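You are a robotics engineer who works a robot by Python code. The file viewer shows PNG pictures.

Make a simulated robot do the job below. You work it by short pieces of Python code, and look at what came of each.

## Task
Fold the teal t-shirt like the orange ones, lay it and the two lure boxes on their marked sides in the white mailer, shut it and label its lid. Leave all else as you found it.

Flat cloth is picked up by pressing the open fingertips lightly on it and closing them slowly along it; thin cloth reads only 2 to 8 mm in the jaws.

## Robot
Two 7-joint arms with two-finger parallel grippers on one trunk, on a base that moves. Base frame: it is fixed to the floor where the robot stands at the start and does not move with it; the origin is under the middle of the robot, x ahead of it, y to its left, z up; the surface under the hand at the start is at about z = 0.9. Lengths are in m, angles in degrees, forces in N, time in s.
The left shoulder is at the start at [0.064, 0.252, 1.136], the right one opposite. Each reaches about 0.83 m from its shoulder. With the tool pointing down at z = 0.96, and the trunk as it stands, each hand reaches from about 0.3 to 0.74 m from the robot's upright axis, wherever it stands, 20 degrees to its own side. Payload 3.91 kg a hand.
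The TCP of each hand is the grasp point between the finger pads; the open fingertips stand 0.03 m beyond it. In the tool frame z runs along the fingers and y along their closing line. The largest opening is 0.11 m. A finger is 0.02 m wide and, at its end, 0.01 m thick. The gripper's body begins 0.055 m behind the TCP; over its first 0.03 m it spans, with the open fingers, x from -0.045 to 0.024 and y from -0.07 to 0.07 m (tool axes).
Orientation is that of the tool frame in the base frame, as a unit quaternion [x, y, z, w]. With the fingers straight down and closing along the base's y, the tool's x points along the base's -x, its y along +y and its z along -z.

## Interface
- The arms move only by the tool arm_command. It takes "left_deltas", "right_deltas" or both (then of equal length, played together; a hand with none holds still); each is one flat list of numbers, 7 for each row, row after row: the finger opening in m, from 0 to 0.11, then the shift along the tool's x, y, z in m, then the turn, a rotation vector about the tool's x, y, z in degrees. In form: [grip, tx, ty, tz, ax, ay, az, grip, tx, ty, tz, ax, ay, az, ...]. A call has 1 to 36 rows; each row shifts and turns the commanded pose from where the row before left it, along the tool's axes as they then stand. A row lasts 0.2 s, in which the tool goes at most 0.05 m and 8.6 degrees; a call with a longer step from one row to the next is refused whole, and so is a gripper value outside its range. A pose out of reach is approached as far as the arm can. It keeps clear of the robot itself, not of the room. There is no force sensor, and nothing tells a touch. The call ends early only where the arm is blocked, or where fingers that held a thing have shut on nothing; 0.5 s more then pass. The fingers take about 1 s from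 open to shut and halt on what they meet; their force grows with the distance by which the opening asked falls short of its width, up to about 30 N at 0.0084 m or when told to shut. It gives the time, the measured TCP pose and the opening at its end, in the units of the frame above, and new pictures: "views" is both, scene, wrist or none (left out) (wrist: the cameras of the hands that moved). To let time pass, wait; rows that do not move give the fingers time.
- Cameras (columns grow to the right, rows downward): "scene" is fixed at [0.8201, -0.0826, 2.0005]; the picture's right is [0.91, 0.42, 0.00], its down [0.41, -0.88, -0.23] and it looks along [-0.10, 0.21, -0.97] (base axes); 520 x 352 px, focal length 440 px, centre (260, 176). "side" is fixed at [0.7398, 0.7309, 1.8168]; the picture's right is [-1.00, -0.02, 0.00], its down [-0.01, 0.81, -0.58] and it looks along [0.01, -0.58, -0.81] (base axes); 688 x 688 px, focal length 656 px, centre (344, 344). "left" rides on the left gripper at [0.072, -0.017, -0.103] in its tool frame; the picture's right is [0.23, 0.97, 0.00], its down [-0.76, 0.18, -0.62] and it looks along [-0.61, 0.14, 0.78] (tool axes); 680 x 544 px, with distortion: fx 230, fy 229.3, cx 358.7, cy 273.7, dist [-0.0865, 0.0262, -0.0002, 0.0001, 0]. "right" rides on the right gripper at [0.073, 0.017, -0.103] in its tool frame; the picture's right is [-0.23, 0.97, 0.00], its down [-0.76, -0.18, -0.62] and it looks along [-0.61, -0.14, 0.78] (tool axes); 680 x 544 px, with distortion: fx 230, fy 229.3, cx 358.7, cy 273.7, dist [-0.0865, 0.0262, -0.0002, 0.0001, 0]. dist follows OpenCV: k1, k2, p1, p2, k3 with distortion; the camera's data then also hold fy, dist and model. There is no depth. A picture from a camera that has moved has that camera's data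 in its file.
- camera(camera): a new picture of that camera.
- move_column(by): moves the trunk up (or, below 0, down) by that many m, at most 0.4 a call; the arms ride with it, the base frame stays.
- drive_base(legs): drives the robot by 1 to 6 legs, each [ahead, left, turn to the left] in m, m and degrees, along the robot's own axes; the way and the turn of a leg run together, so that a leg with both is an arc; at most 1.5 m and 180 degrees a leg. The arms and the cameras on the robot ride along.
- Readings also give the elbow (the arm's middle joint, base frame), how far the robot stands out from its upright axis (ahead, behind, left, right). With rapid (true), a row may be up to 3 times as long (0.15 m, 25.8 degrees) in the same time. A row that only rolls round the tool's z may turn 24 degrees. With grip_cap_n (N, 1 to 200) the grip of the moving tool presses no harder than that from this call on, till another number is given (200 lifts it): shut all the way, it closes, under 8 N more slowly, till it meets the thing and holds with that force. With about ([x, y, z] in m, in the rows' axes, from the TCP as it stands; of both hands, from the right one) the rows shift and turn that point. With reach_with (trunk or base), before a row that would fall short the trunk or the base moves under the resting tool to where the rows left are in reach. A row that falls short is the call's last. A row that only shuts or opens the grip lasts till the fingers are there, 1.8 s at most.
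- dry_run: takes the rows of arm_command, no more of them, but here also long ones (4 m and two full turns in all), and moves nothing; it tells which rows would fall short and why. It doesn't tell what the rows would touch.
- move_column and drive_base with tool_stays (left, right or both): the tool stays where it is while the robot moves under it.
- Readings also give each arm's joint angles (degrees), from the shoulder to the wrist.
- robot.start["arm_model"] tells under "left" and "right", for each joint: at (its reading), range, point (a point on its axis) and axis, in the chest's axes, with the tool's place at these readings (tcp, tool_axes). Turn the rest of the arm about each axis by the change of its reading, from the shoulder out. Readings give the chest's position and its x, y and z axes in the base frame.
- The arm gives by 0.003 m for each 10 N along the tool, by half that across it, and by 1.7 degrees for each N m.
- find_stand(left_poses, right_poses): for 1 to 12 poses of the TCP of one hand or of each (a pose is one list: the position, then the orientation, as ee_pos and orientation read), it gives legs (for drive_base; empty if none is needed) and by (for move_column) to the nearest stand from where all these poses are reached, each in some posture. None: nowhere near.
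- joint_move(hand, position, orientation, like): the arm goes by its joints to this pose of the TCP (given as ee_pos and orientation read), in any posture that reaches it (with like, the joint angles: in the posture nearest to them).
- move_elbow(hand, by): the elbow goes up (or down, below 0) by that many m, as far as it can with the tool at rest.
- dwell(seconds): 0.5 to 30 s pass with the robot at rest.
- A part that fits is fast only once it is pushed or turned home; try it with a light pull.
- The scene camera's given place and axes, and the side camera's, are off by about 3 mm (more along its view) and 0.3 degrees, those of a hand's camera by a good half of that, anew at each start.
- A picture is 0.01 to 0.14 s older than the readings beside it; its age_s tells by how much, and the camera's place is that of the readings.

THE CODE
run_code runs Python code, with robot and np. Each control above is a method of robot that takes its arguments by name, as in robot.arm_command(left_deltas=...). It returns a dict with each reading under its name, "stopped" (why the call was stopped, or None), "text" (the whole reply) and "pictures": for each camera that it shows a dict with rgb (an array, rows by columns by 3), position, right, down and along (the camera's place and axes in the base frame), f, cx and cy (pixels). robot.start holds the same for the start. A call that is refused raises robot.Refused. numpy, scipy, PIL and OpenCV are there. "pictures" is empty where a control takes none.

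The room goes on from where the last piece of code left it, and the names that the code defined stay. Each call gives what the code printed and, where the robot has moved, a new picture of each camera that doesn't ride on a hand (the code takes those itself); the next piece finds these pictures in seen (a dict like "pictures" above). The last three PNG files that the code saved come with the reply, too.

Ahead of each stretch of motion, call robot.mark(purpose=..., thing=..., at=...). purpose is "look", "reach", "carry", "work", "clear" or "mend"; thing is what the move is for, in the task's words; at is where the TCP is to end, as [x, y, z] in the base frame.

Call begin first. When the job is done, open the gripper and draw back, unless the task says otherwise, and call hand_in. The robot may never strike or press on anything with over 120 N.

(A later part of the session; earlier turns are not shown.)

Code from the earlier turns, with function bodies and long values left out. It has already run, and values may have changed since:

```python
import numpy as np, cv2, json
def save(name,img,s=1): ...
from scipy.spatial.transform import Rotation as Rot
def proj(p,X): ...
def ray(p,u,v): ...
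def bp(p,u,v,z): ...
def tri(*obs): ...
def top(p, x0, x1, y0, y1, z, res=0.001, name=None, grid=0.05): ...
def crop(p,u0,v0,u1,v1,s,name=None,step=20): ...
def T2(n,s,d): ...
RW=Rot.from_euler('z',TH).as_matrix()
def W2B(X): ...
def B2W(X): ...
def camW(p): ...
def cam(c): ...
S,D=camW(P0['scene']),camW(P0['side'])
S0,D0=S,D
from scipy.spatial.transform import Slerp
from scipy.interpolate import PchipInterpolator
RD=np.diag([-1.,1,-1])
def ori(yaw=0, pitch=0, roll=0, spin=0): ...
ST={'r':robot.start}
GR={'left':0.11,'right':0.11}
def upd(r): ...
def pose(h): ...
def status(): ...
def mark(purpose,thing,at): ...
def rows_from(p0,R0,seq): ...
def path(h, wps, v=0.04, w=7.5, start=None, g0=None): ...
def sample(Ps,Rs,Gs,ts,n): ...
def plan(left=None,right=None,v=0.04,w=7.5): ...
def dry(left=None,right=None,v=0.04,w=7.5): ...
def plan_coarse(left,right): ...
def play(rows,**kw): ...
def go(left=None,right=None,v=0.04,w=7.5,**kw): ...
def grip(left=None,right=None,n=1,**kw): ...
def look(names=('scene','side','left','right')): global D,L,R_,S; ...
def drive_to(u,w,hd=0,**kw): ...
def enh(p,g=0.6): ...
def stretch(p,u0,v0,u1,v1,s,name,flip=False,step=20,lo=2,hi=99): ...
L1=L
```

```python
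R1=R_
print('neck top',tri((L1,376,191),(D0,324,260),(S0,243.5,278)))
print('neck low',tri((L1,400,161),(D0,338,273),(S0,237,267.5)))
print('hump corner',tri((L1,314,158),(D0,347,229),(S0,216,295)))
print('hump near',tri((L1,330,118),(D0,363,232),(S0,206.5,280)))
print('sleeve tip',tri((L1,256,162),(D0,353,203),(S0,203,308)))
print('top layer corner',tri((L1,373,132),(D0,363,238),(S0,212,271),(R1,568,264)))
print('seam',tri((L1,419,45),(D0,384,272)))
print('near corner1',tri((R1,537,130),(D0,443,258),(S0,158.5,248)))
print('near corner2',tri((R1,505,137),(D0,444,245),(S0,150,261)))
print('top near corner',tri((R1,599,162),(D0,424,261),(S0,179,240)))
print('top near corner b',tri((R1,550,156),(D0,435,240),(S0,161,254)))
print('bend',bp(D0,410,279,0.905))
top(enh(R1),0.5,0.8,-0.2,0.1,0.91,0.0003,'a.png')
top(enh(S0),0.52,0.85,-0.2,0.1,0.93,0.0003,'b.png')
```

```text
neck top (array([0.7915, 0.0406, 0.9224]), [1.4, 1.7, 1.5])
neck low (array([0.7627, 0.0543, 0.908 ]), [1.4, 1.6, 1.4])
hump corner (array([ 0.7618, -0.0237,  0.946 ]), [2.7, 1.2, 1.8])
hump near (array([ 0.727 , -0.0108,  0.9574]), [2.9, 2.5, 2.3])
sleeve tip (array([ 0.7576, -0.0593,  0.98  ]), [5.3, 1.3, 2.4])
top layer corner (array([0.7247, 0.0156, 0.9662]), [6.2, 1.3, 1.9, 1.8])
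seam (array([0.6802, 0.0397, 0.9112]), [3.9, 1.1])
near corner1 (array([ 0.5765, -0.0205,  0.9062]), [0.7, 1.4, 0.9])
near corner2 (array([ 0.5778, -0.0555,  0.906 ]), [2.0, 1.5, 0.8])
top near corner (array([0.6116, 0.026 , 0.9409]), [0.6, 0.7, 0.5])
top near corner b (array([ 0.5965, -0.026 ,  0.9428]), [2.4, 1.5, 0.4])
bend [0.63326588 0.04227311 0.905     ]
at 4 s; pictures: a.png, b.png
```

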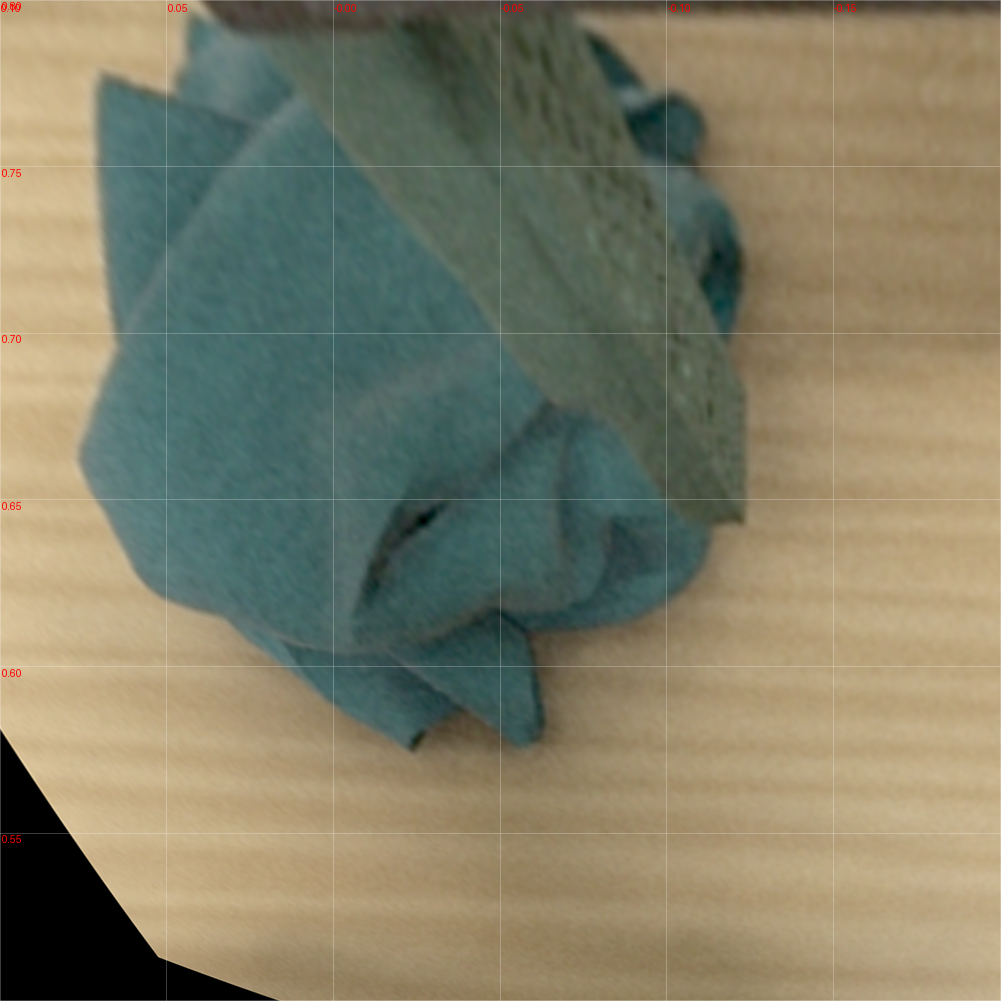

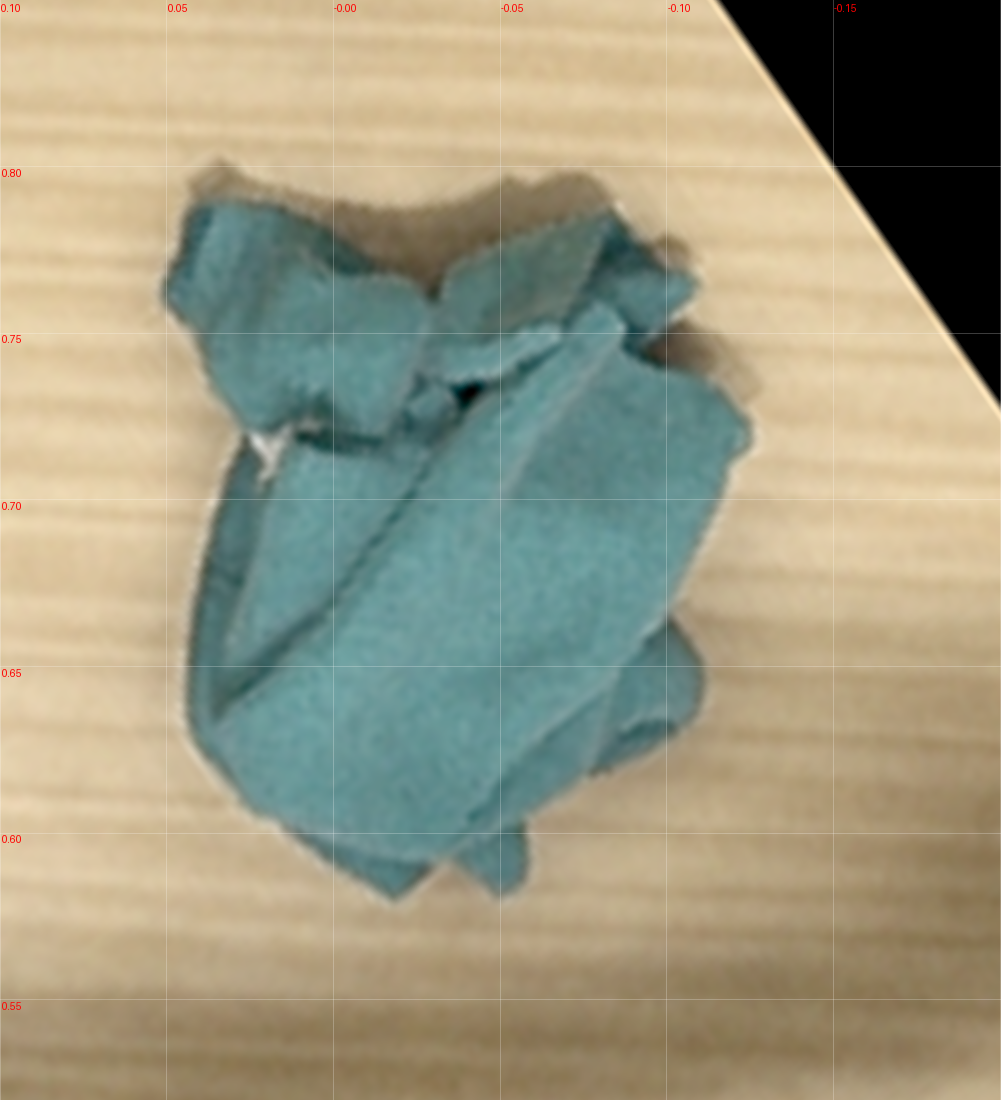

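```python
def tcp(tip,R): return np.array(tip,float)-0.03*R[:,2]
Rl=ori(-90,28)
pre=tcp([0.675,0.035,0.905],Rl)-0.07*Rl[:,2]
print(pre)
dry(left=[(pre,Rl,0.05),(tcp([0.675,0.035,0.905],Rl),Rl)])
Rr=ori(90,15)
dry(right=[([0.76,-0.08,1.08],Rr,0.06),(tcp([0.77,-0.005,0.905],Rr),Rr)])
```

```text
[0.675      0.08194716 0.99329476]
14 rows: every row is in reach
17 rows: right hand would fall short: row 9, 10, 11, 12, 13, 14, 15, 16, 17 (row 9: joint 7 at its end (1 is at the shoulder); short by 0.014 m and 6.0 degrees; the last pose is in reach with the trunk moved by -0.2 m; with reach_with the robot looks for a place from which the rows are in reach)
at 4 s; pictures: scene, side
```

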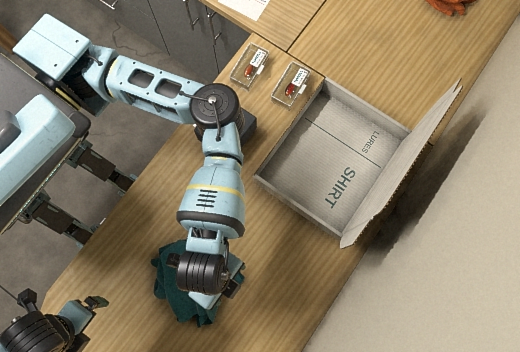

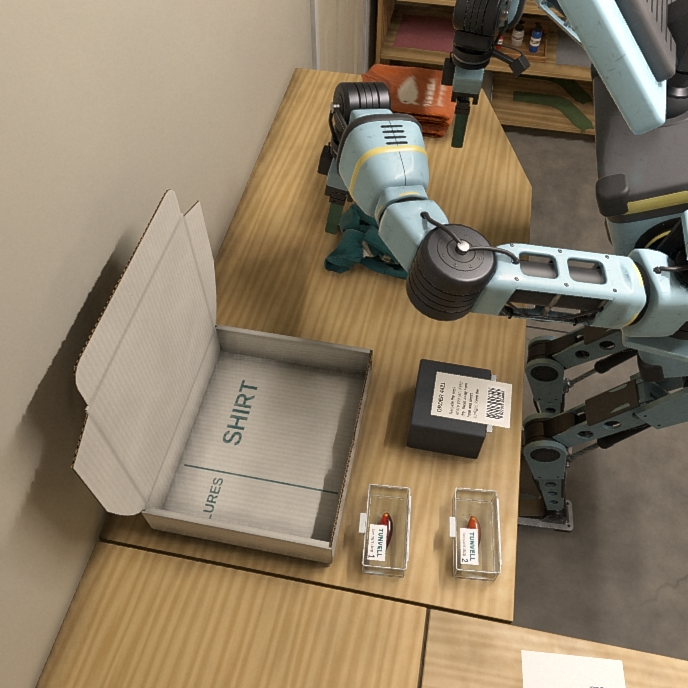

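```python
mark('reach','teal t-shirt',pre)
go(left=[([0.72,0.065,1.04],ori(-45,20),0.06),(pre,Rl,0.05)]); status()
look(); L2=L
save('a.png',enh(L)['rgb'][:340][::-1,::-1],2.4)
stretch(L,170,100,540,330,4,'b.png',True)
```

```text
left [0.675  0.0808 0.9927] z [ 0.   -0.48 -0.88] y [1. 0. 0.] grip 0.0499 q [108.7, 46.4, -76.0, 108.1, 101.0, -74.5, -29.7] elb [0.5  0.42 1.11]
right [ 0.5833 -0.2185  1.0797] z [-0.01 -0.   -1.  ] y [-0.  1. -0.] grip 0.1101 q [134.4, 43.5, -85.6, 120.9, -70.1, 97.6, -101.1] elb [ 0.5  -0.51  1.22]
t 6.6 base [ 0.186 -0.05 ] -0.1 chest [ 0.233 -0.05   1.147] [-0.4, 0.115] stopped: None
at 7 s; pictures: scene, side, a.png, b.png
```

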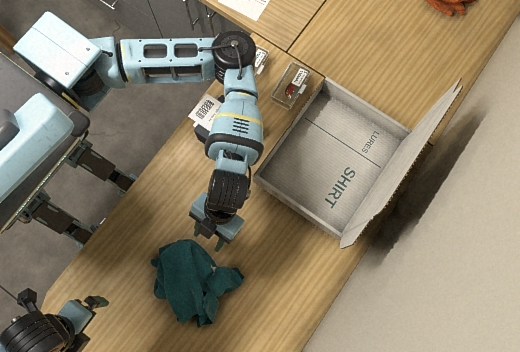

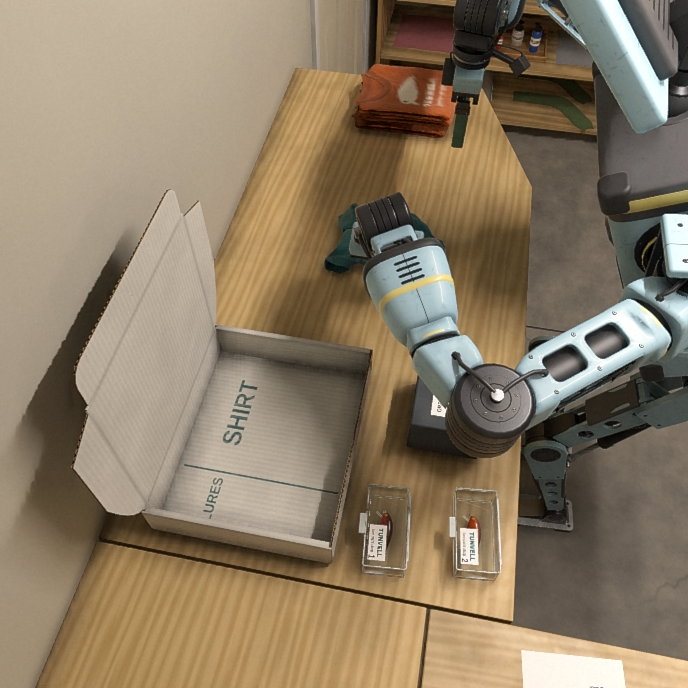

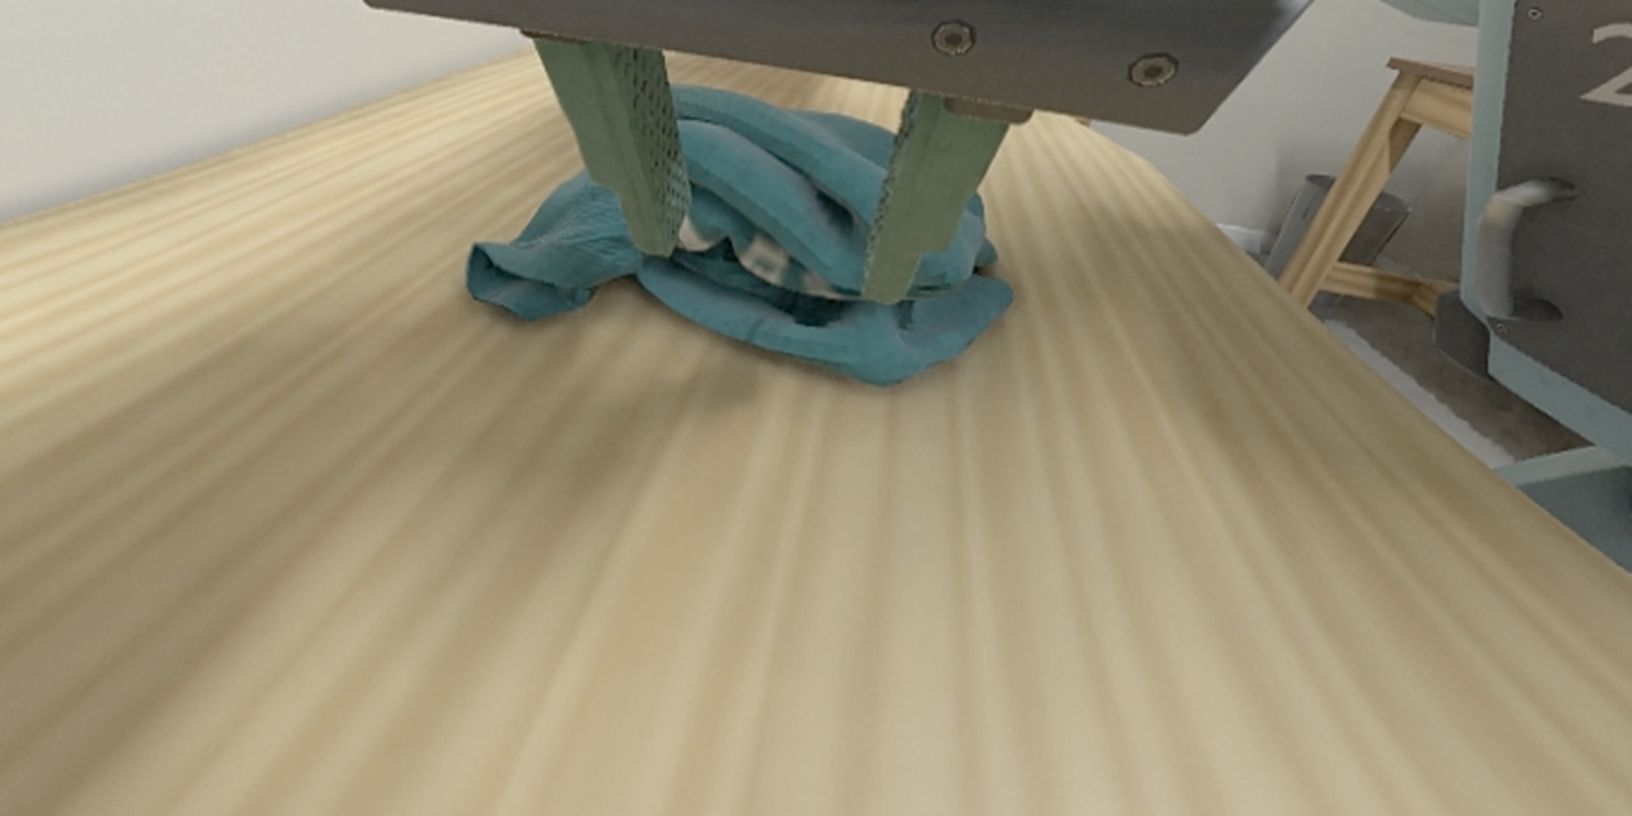

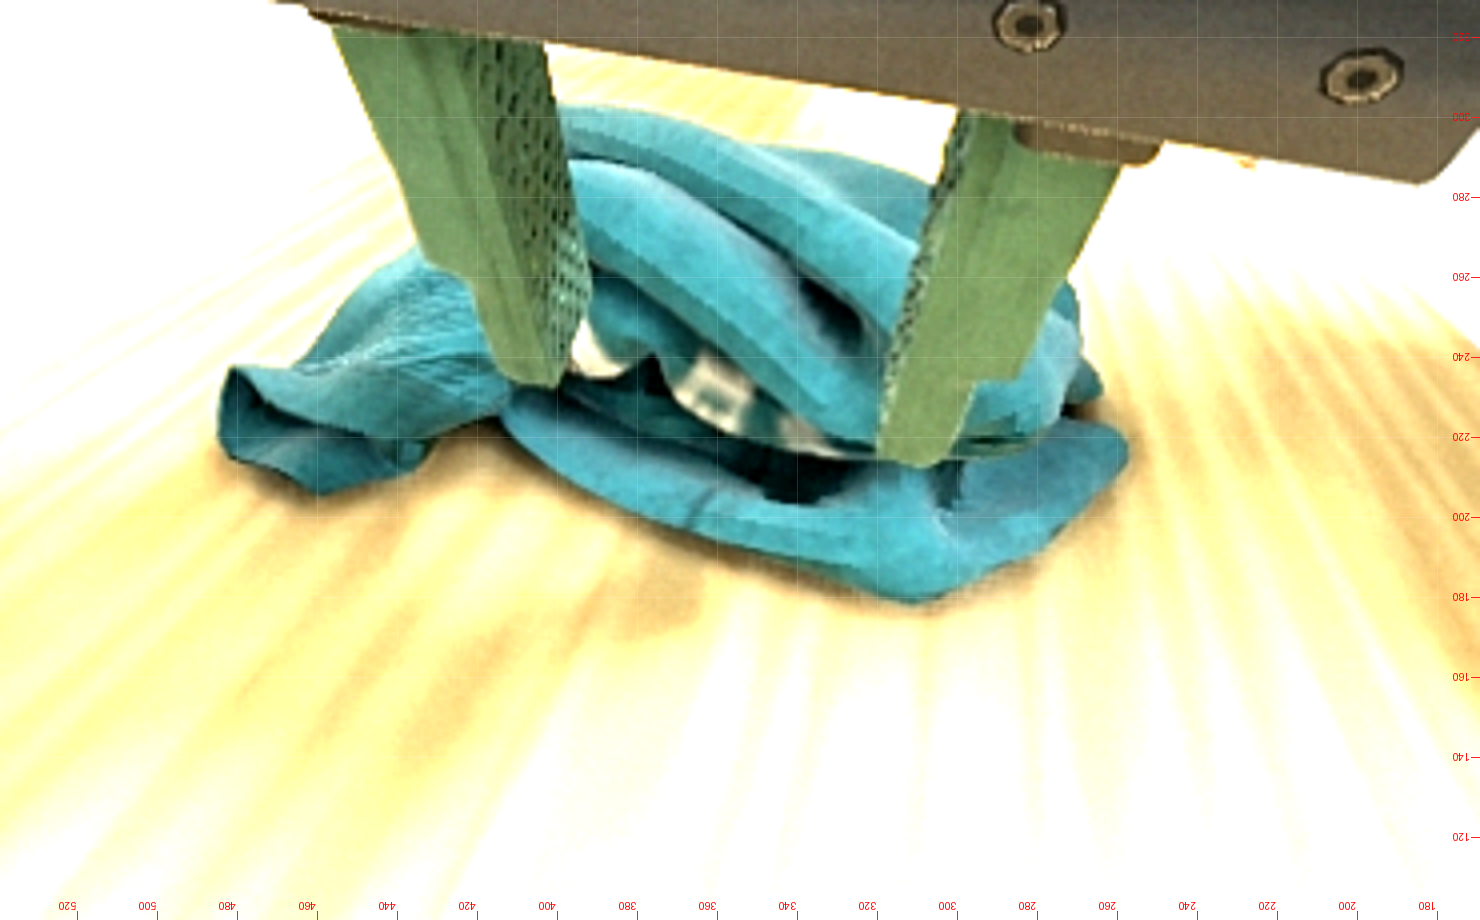

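```python
print('seam',tri((L2,365,202),(L1,419,45)),tri((L2,365,202),(D0,384,272)))
print('bend',tri((L2,310,179),(D0,410,279.5)),bp(L2,310,179,0.903))
print('corner',tri((L2,257,216),(R1,537,130),(D0,443,258)))
print('neck',tri((L2,481,237),(L1,376,191)),tri((L2,459,206),(L1,400,161)))
for px in[(366,196),(358,209),(340,204),(385,205),(412,228),(340,187),(380,222)]: print(px,bp(L2,*px,0.905).round(3),bp(L2,*px,0.915).round(3))
print('overhang',tri((L2,335,218),(D0,398,263)))
top(enh(L2),0.55,0.85,-0.15,0.15,0.91,0.0003,'b.png',0.025)
```

```text
seam (array([0.6796, 0.0394, 0.9131]), [1.6, 2.6]) (array([0.6809, 0.0454, 0.9179]), [1.0, 0.4])
bend (array([0.6327, 0.0492, 0.9109]), [0.6, 0.3]) [0.63103104 0.04158723 0.903     ]
corner (array([ 0.577 , -0.0212,  0.9074]), [1.9, 1.2, 1.4])
neck (array([0.7933, 0.0398, 0.9216]), [1.0, 0.8]) (array([0.7623, 0.0557, 0.9071]), [0.4, 0.4])
(366, 196) [0.681 0.038 0.905] [0.68  0.049 0.915]
(358, 209) [0.678 0.019 0.905] [0.677 0.031 0.915]
(340, 204) [0.66  0.02  0.905] [0.66  0.032 0.915]
(385, 205) [0.701 0.032 0.905] [0.698 0.044 0.915]
(412, 228) [0.738 0.008 0.905] [0.733 0.021 0.915]
(340, 187) [0.657 0.042 0.905] [0.657 0.053 0.915]
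(380, 222) [0.704 0.006 0.905] [0.701 0.019 0.915]
overhang (array([0.6585, 0.0296, 0.9292]), [0.5, 0.2])
at 7 s; pictures: b.png
```

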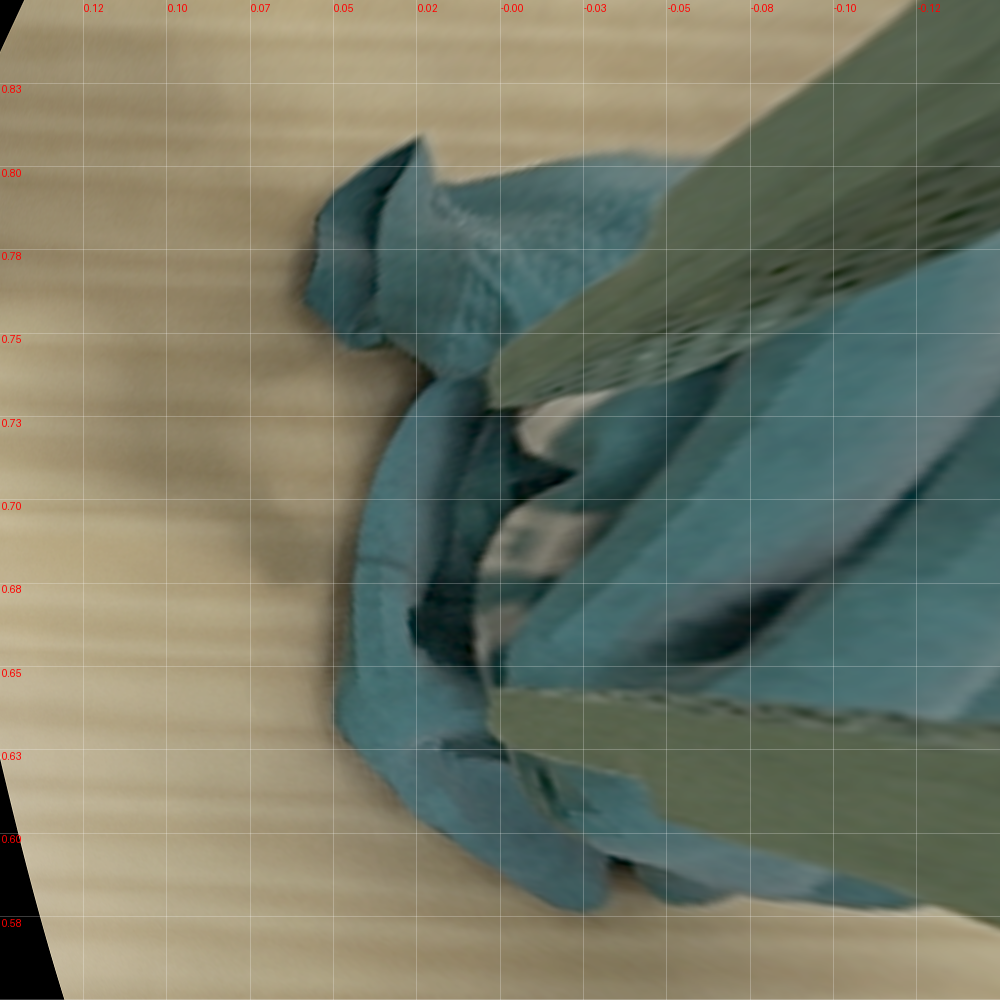

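```python
g=tcp([0.685,0.031,0.903],Rl)
mark('reach','teal t-shirt',g)
go(left=[(g-0.02*Rl[:,2],Rl,0.042),(g,Rl,0.042,0.01)]); print(g); status()
look(['left']); save('a.png',enh(L)['rgb'][:340][::-1,::-1],2)
```

```text
OFF left 0.0056 out the tool's z of: [140.0, -200.0]
trunk travel left (down, up): [-0.4, 0.115]
robot x, y, heading: [0.1741, -0.0811, -10.1]
stands out: [0.55, 0.29, 0.51, 0.53]
chest position: [0.2201, -0.0897, 1.1461]
chest axes: [[0.8794, -0.1571, -0.4495], [0.1758, 0.9844, -0.0002], [0.4425, -0.0789, 0.8933]]
[0.685      0.04508415 0.92948843]
left [0.6853 0.0467 0.9348] z [-0.   -0.47 -0.88] y [ 1.    0.01 -0.  ] grip 0.0419 q [104.9, 40.6, -80.5, 104.1, 95.2, -69.1, -29.1] elb [0.52 0.4  1.09]
right [ 0.5826 -0.2182  1.0802] z [-0. -0. -1.] y [-0.  1. -0.] grip 0.1101 q [134.6, 43.5, -85.5, 120.8, -69.9, 97.7, -101.1] elb [ 0.5  -0.51  1.22]
t 7.6 base [ 0.186 -0.05 ] -0.1 chest [ 0.232 -0.05   1.146] [-0.4, 0.115] stopped: None
at 8 s; pictures: scene, side, a.png
```

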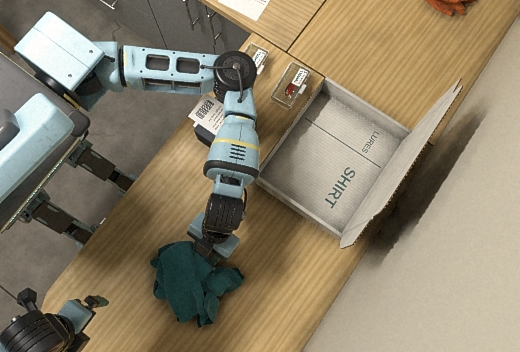

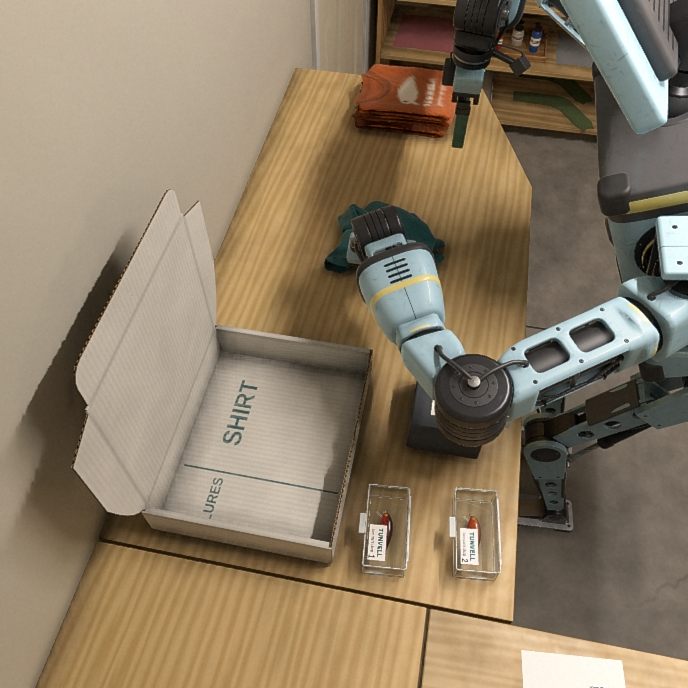

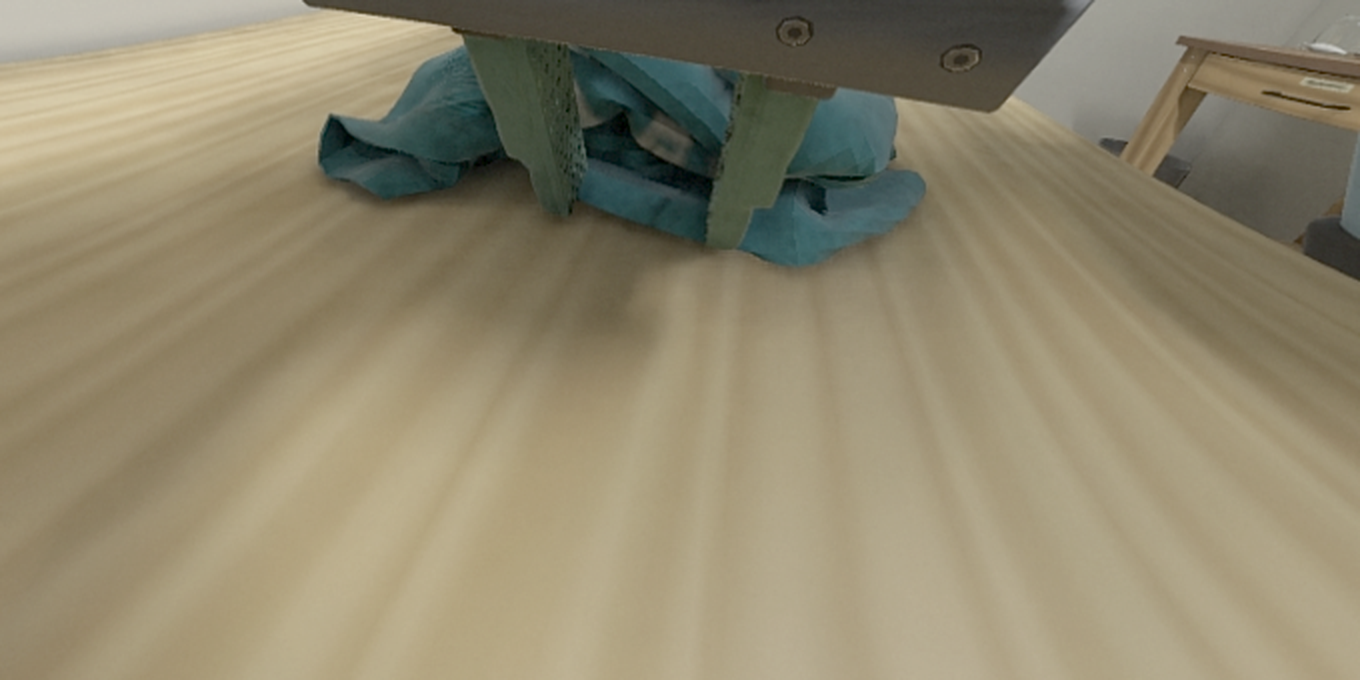

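```python
print(ST['r']['text'])
mark('work','teal t-shirt',g)
grip(left=0.0,n=8); status()
look(['left']); save('a.png',enh(L)['rgb'][:340][::-1,::-1],2)
```

```text
time_s: 7.6
left_ee_pos: [0.683, -0.073, 0.9348]
left_orientation: [0.741, 0.626, -0.187, 0.155]
left_gripper_width: 0.0419
left_joint angles: [104.9, 40.6, -80.5, 104.1, 95.2, -69.1, -29.1]
left_elbow: [0.5798, 0.2992, 1.086]
right_ee_pos: [0.5359, -0.3161, 1.0802]
right_orientation: [0.086, 0.996, -0.001, -0.002]
right_gripper_width: 0.1101
right_joint angles: [134.6, 43.5, -85.5, 120.8, -69.9, 97.7, -101.1]
right_elbow: [0.402, -0.5891, 1.219]
left joints allow a turn about the tool's z of: [140.0, -200.0]
trunk travel left (down, up): [-0.4, 0.115]
robot x, y, heading: [0.1741, -0.0811, -10.1]
stands out: [0.55, 0.29, 0.51, 0.53]
chest position: [0.2201, -0.0897, 1.1461]
chest axes: [[0.8794, -0.1571, -0.4495], [0.1758, 0.9844, -0.0002], [0.4425, -0.0789, 0.8933]]
left [0.6845 0.0451 0.9348] z [-0.01 -0.47 -0.88] y [ 1. -0. -0.] grip 0.0029 q [104.9, 40.4, -80.4, 104.1, 95.3, -69.2, -29.4] elb [0.52 0.39 1.08]
right [ 0.5825 -0.2186  1.0801] z [-0. -0. -1.] y [-0.  1. -0.] grip 0.1101 q [134.6, 43.5, -85.5, 120.8, -69.9, 97.7, -101.1] elb [ 0.5  -0.51  1.22]
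t 10.1 base [ 0.186 -0.05 ] -0.1 chest [ 0.232 -0.05   1.146] [-0.4, 0.115] stopped: None
at 10 s; pictures: scene, side, a.png
```

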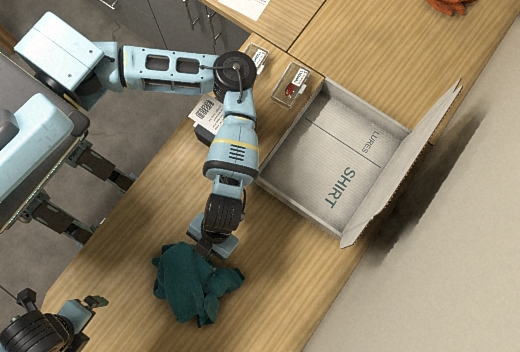

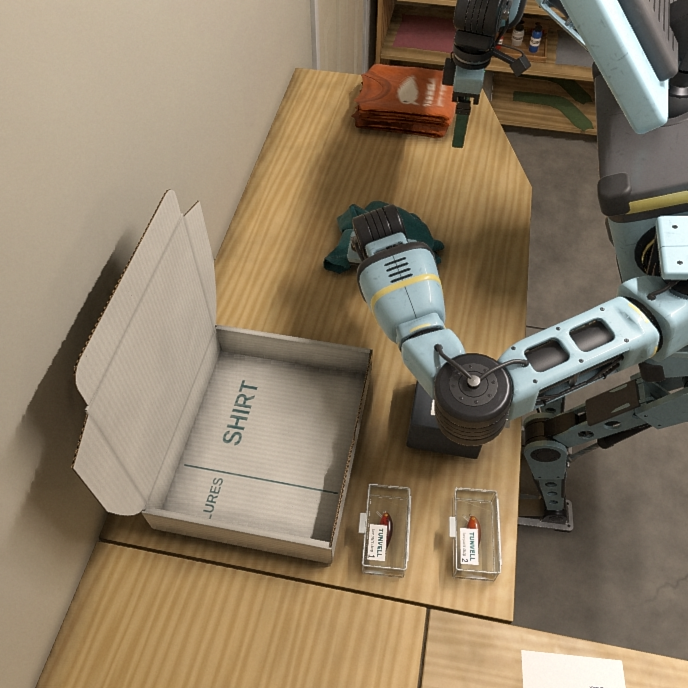

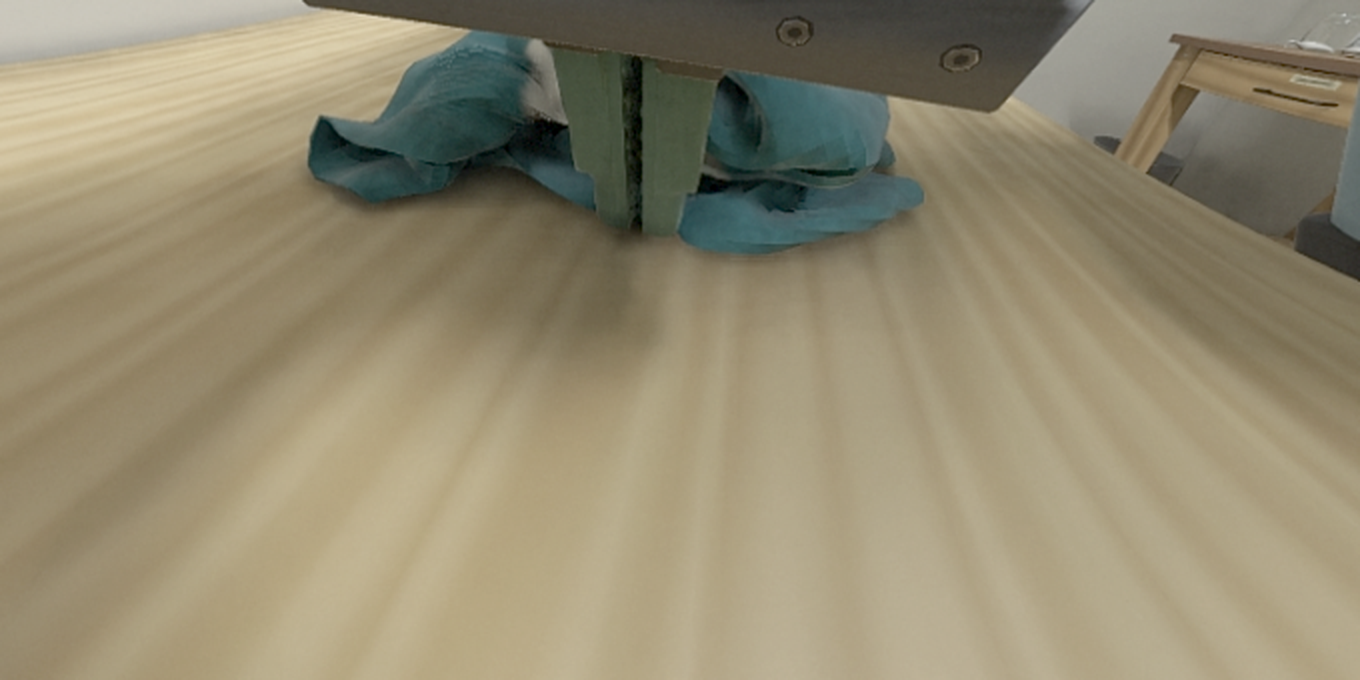

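```python
mark('work','teal t-shirt',[0.66,0.13,0.975])
Rr=ori(55,15)
go(left=[([0.68,0.07,0.955],Rl),([0.66,0.13,0.975],Rl)],right=[([0.68,-0.17,1.085],ori(27,8),0.08),([0.76,-0.10,1.07],Rr,0.06)]); status()
look(); 
save('a.png',enh(L)['rgb'][:340][::-1,::-1],2);save('b.png',enh(R_)['rgb'][:340][::-1,::-1],2)
top(enh(S),0.5,0.9,-0.2,0.2,0.93,0.0004,'c.png')
```

```text
OFF left 0.004 a turn about the tool's z of: [360.0, 0.0]
trunk travel left (down, up): [-0.4, 0.115]
robot x, y, heading: [0.1741, -0.0811, -10.1]
stands out: [0.63, 0.29, 0.58, 0.41]
chest position: [0.2208, -0.09, 1.1454]
chest axes: [[0.8785, -0.1571, -0.4511], [0.1761, 0.9844, 0.0], [0.4441, -0.0794, 0.8925]]
left [0.6604 0.1299 0.971 ] z [ 0.   -0.47 -0.88] y [1. 0. 0.] grip 0.0029 q [107.2, 54.9, -77.5, 112.0, 102.1, -73.0, -34.8] elb [0.47 0.46 1.11]
right [ 0.761  -0.0999  1.0692] z [ 0.15  0.21 -0.97] y [-0.82  0.57 -0.  ] grip 0.06 q [125.2, 20.6, -82.2, 82.2, -85.6, 86.8, -172.4] elb [ 0.57 -0.39  1.19]
t 12.3 base [ 0.186 -0.05 ] -0.1 chest [ 0.233 -0.05   1.145] [-0.4, 0.115] stopped: None
at 13 s; pictures: scene, side, a.png, b.png, c.png
```

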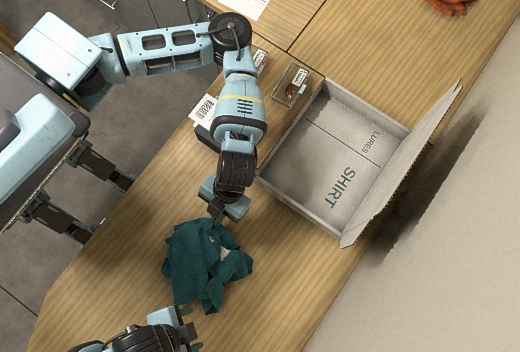

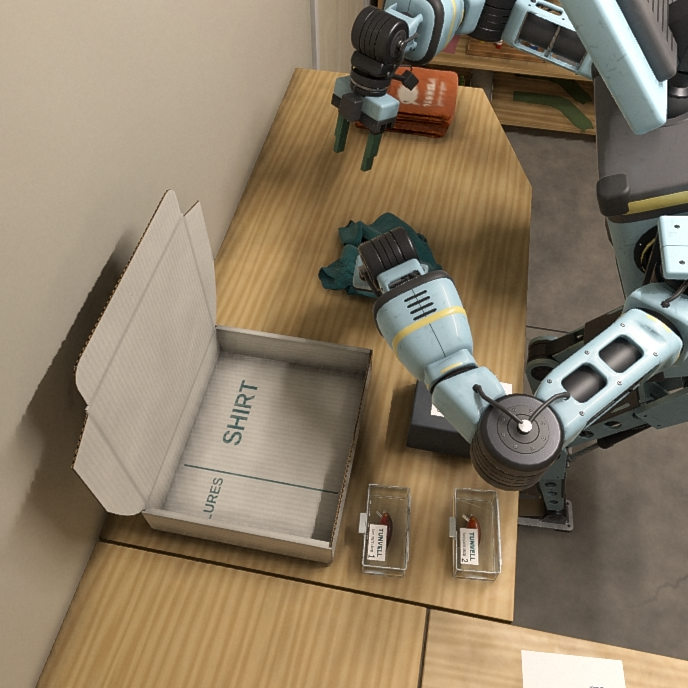

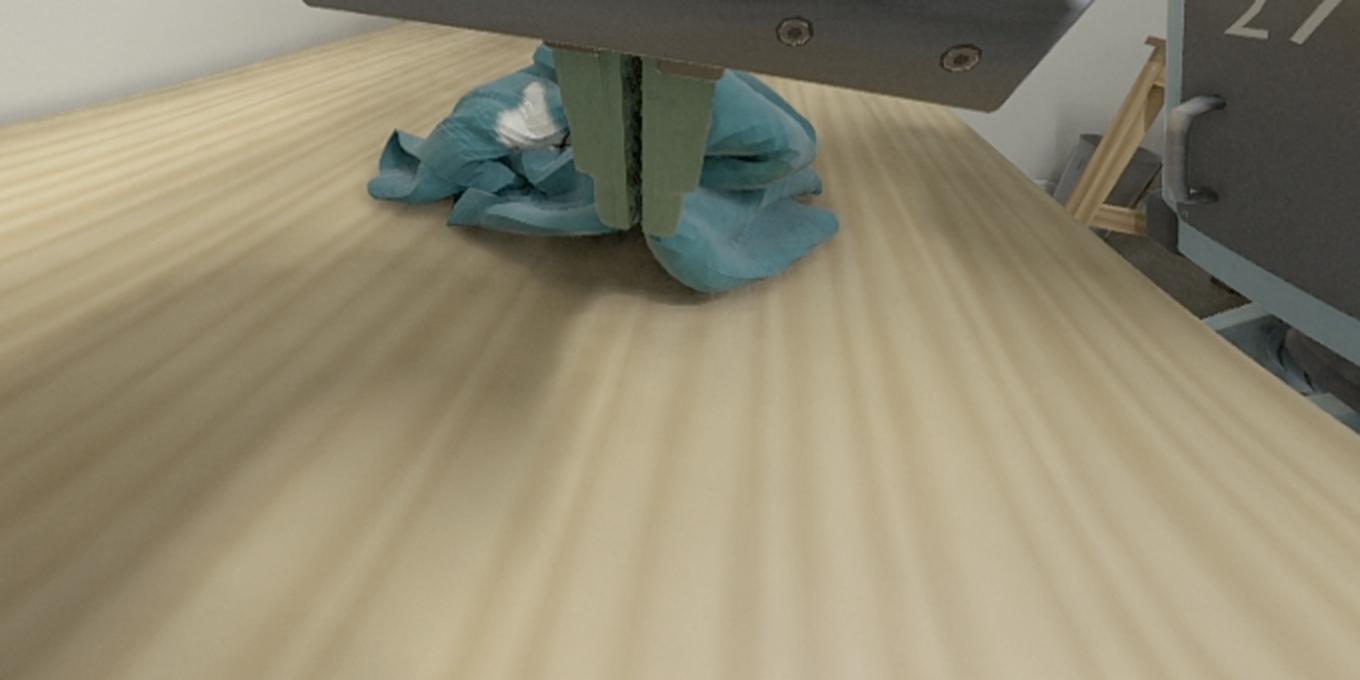

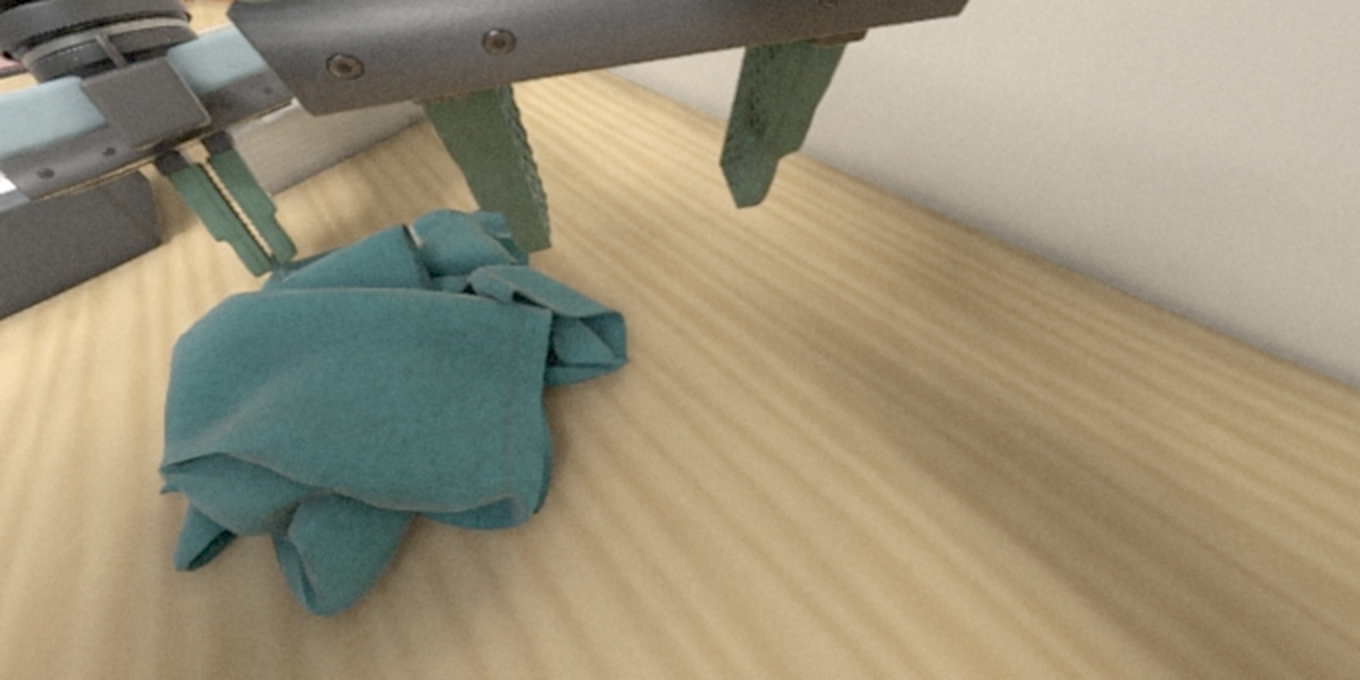

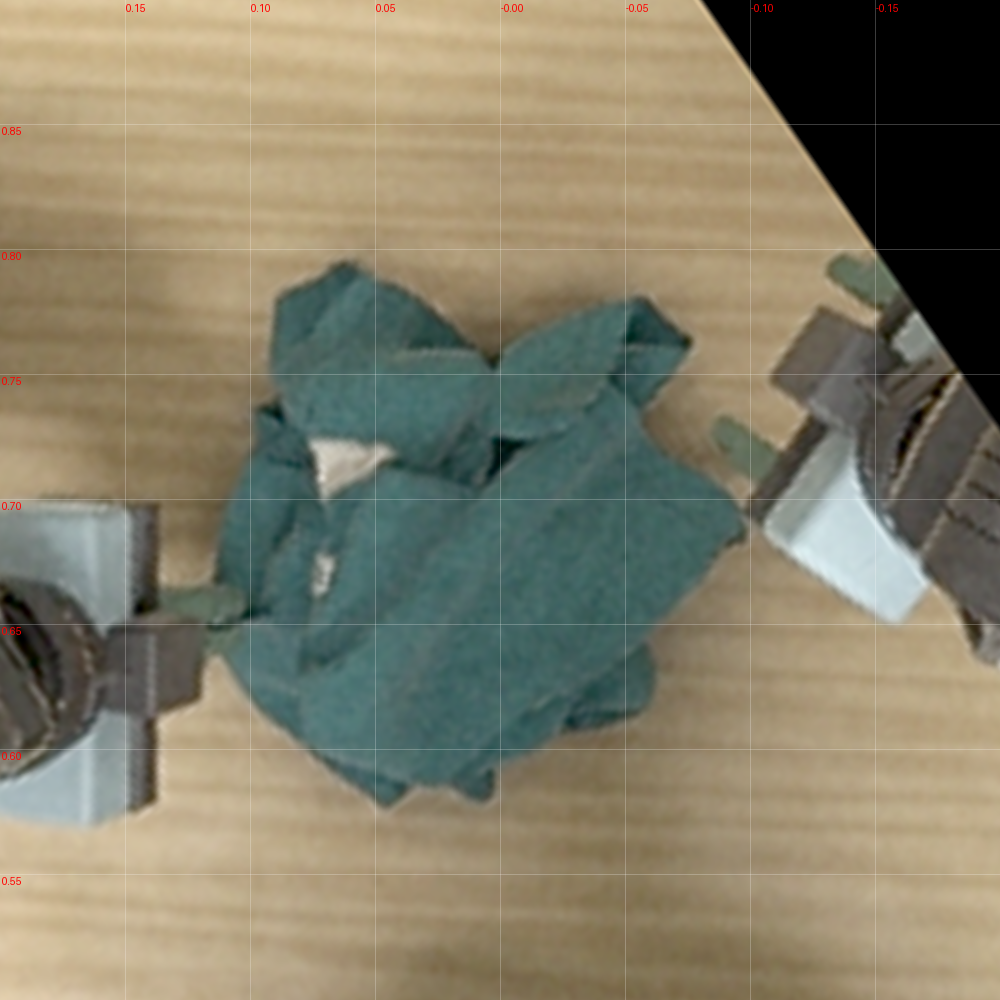

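```python
# track the commanded pose (rows go on from it, not from the measured one)
meas=pose
CMD={'left':(np.array([0.6604,0.1299,0.971]),meas('left')[1]),'right':meas('right')}
def pose(h): return CMD[h]
def resync():
    for h in('left','right'): CMD[h]=meas(h)
def status():
    r=ST['r']
    for h in('left','right'):
        p,R=meas(h); print(h,p.round(4),'err',((p-CMD[h][0])*1000).round(1),'%.1fdeg'%np.degrees(Rot.from_matrix(R.T@CMD[h][1]).magnitude()),'z',R[:,2].round(2),'y',R[:,1].round(2),'grip',r[h+'_gripper_width'],'q',r[h+'_joint angles'],'elb',B2W(r[h+'_elbow']).round(2))
    b=r['robot x, y, heading']; print('t',r['time_s'],'base',B2W([b[0],b[1],0]).round(3)[:2],round(b[2]+10,1),'chest',B2W(r['chest position']).round(3),r['trunk travel left (down, up)'],'stopped:',r['stopped'])
def play(rows,**kw):
    n=len(next(iter(rows.values())))
    for i in range(0,n,36):
        r=upd(robot.arm_command(**{h+'_deltas':x[i:i+36].ravel().tolist() for h,x in rows.items()},**kw))
        for h,x in rows.items():
            GR[h]=float(x[i:i+36][-1,0]); p,R=CMD[h]
            for row in x[i:i+36]: p=p+R@row[1:4]; R=R@Rot.from_rotvec(row[4:],degrees=True).as_matrix()
            CMD[h]=(p,R)
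        if r['stopped']:
            print('STOPPED',r['stopped']); resync(); return r
    return r
def go(left=None,right=None,v=0.04,w=7.5,**kw):
    return play(plan(left,right,v,w),**kw)
R2,L3,S3,D3=R_,L,S,D
Rr=ori(52,8)
pre=np.array([0.762,0.005,1.03])
mark('reach','teal t-shirt',pre)
go(right=[(pre,Rr,0.05)]); status()
look(); 
save('a.png',enh(R_)['rgb'][:340][::-1,::-1],2)
stretch(R_,250,80,520,290,5,'b.png',True)
stretch(D,300,200,400,310,8,'c.png')
```

```text
left [0.6601 0.1301 0.9702] err [-0.3  0.2 -0.8] 0.2deg z [ 0.   -0.47 -0.88] y [1.   0.01 0.  ] grip 0.0029 q [107.2, 54.9, -77.5, 112.0, 102.0, -73.0, -34.8] elb [0.47 0.46 1.11]
right [0.7616 0.0054 1.0306] err [-0.4  0.4  0.6] 0.3deg z [ 0.08  0.11 -0.99] y [-0.79  0.62  0.  ] grip 0.0499 q [124.0, 0.0, -85.9, 62.5, -86.9, 89.2, -169.0] elb [ 0.58 -0.27  1.18]
t 13.8 base [ 0.186 -0.05 ] -0.1 chest [ 0.233 -0.05   1.145] [-0.4, 0.115] stopped: None
at 14 s; pictures: scene, side, a.png, b.png, c.png
```

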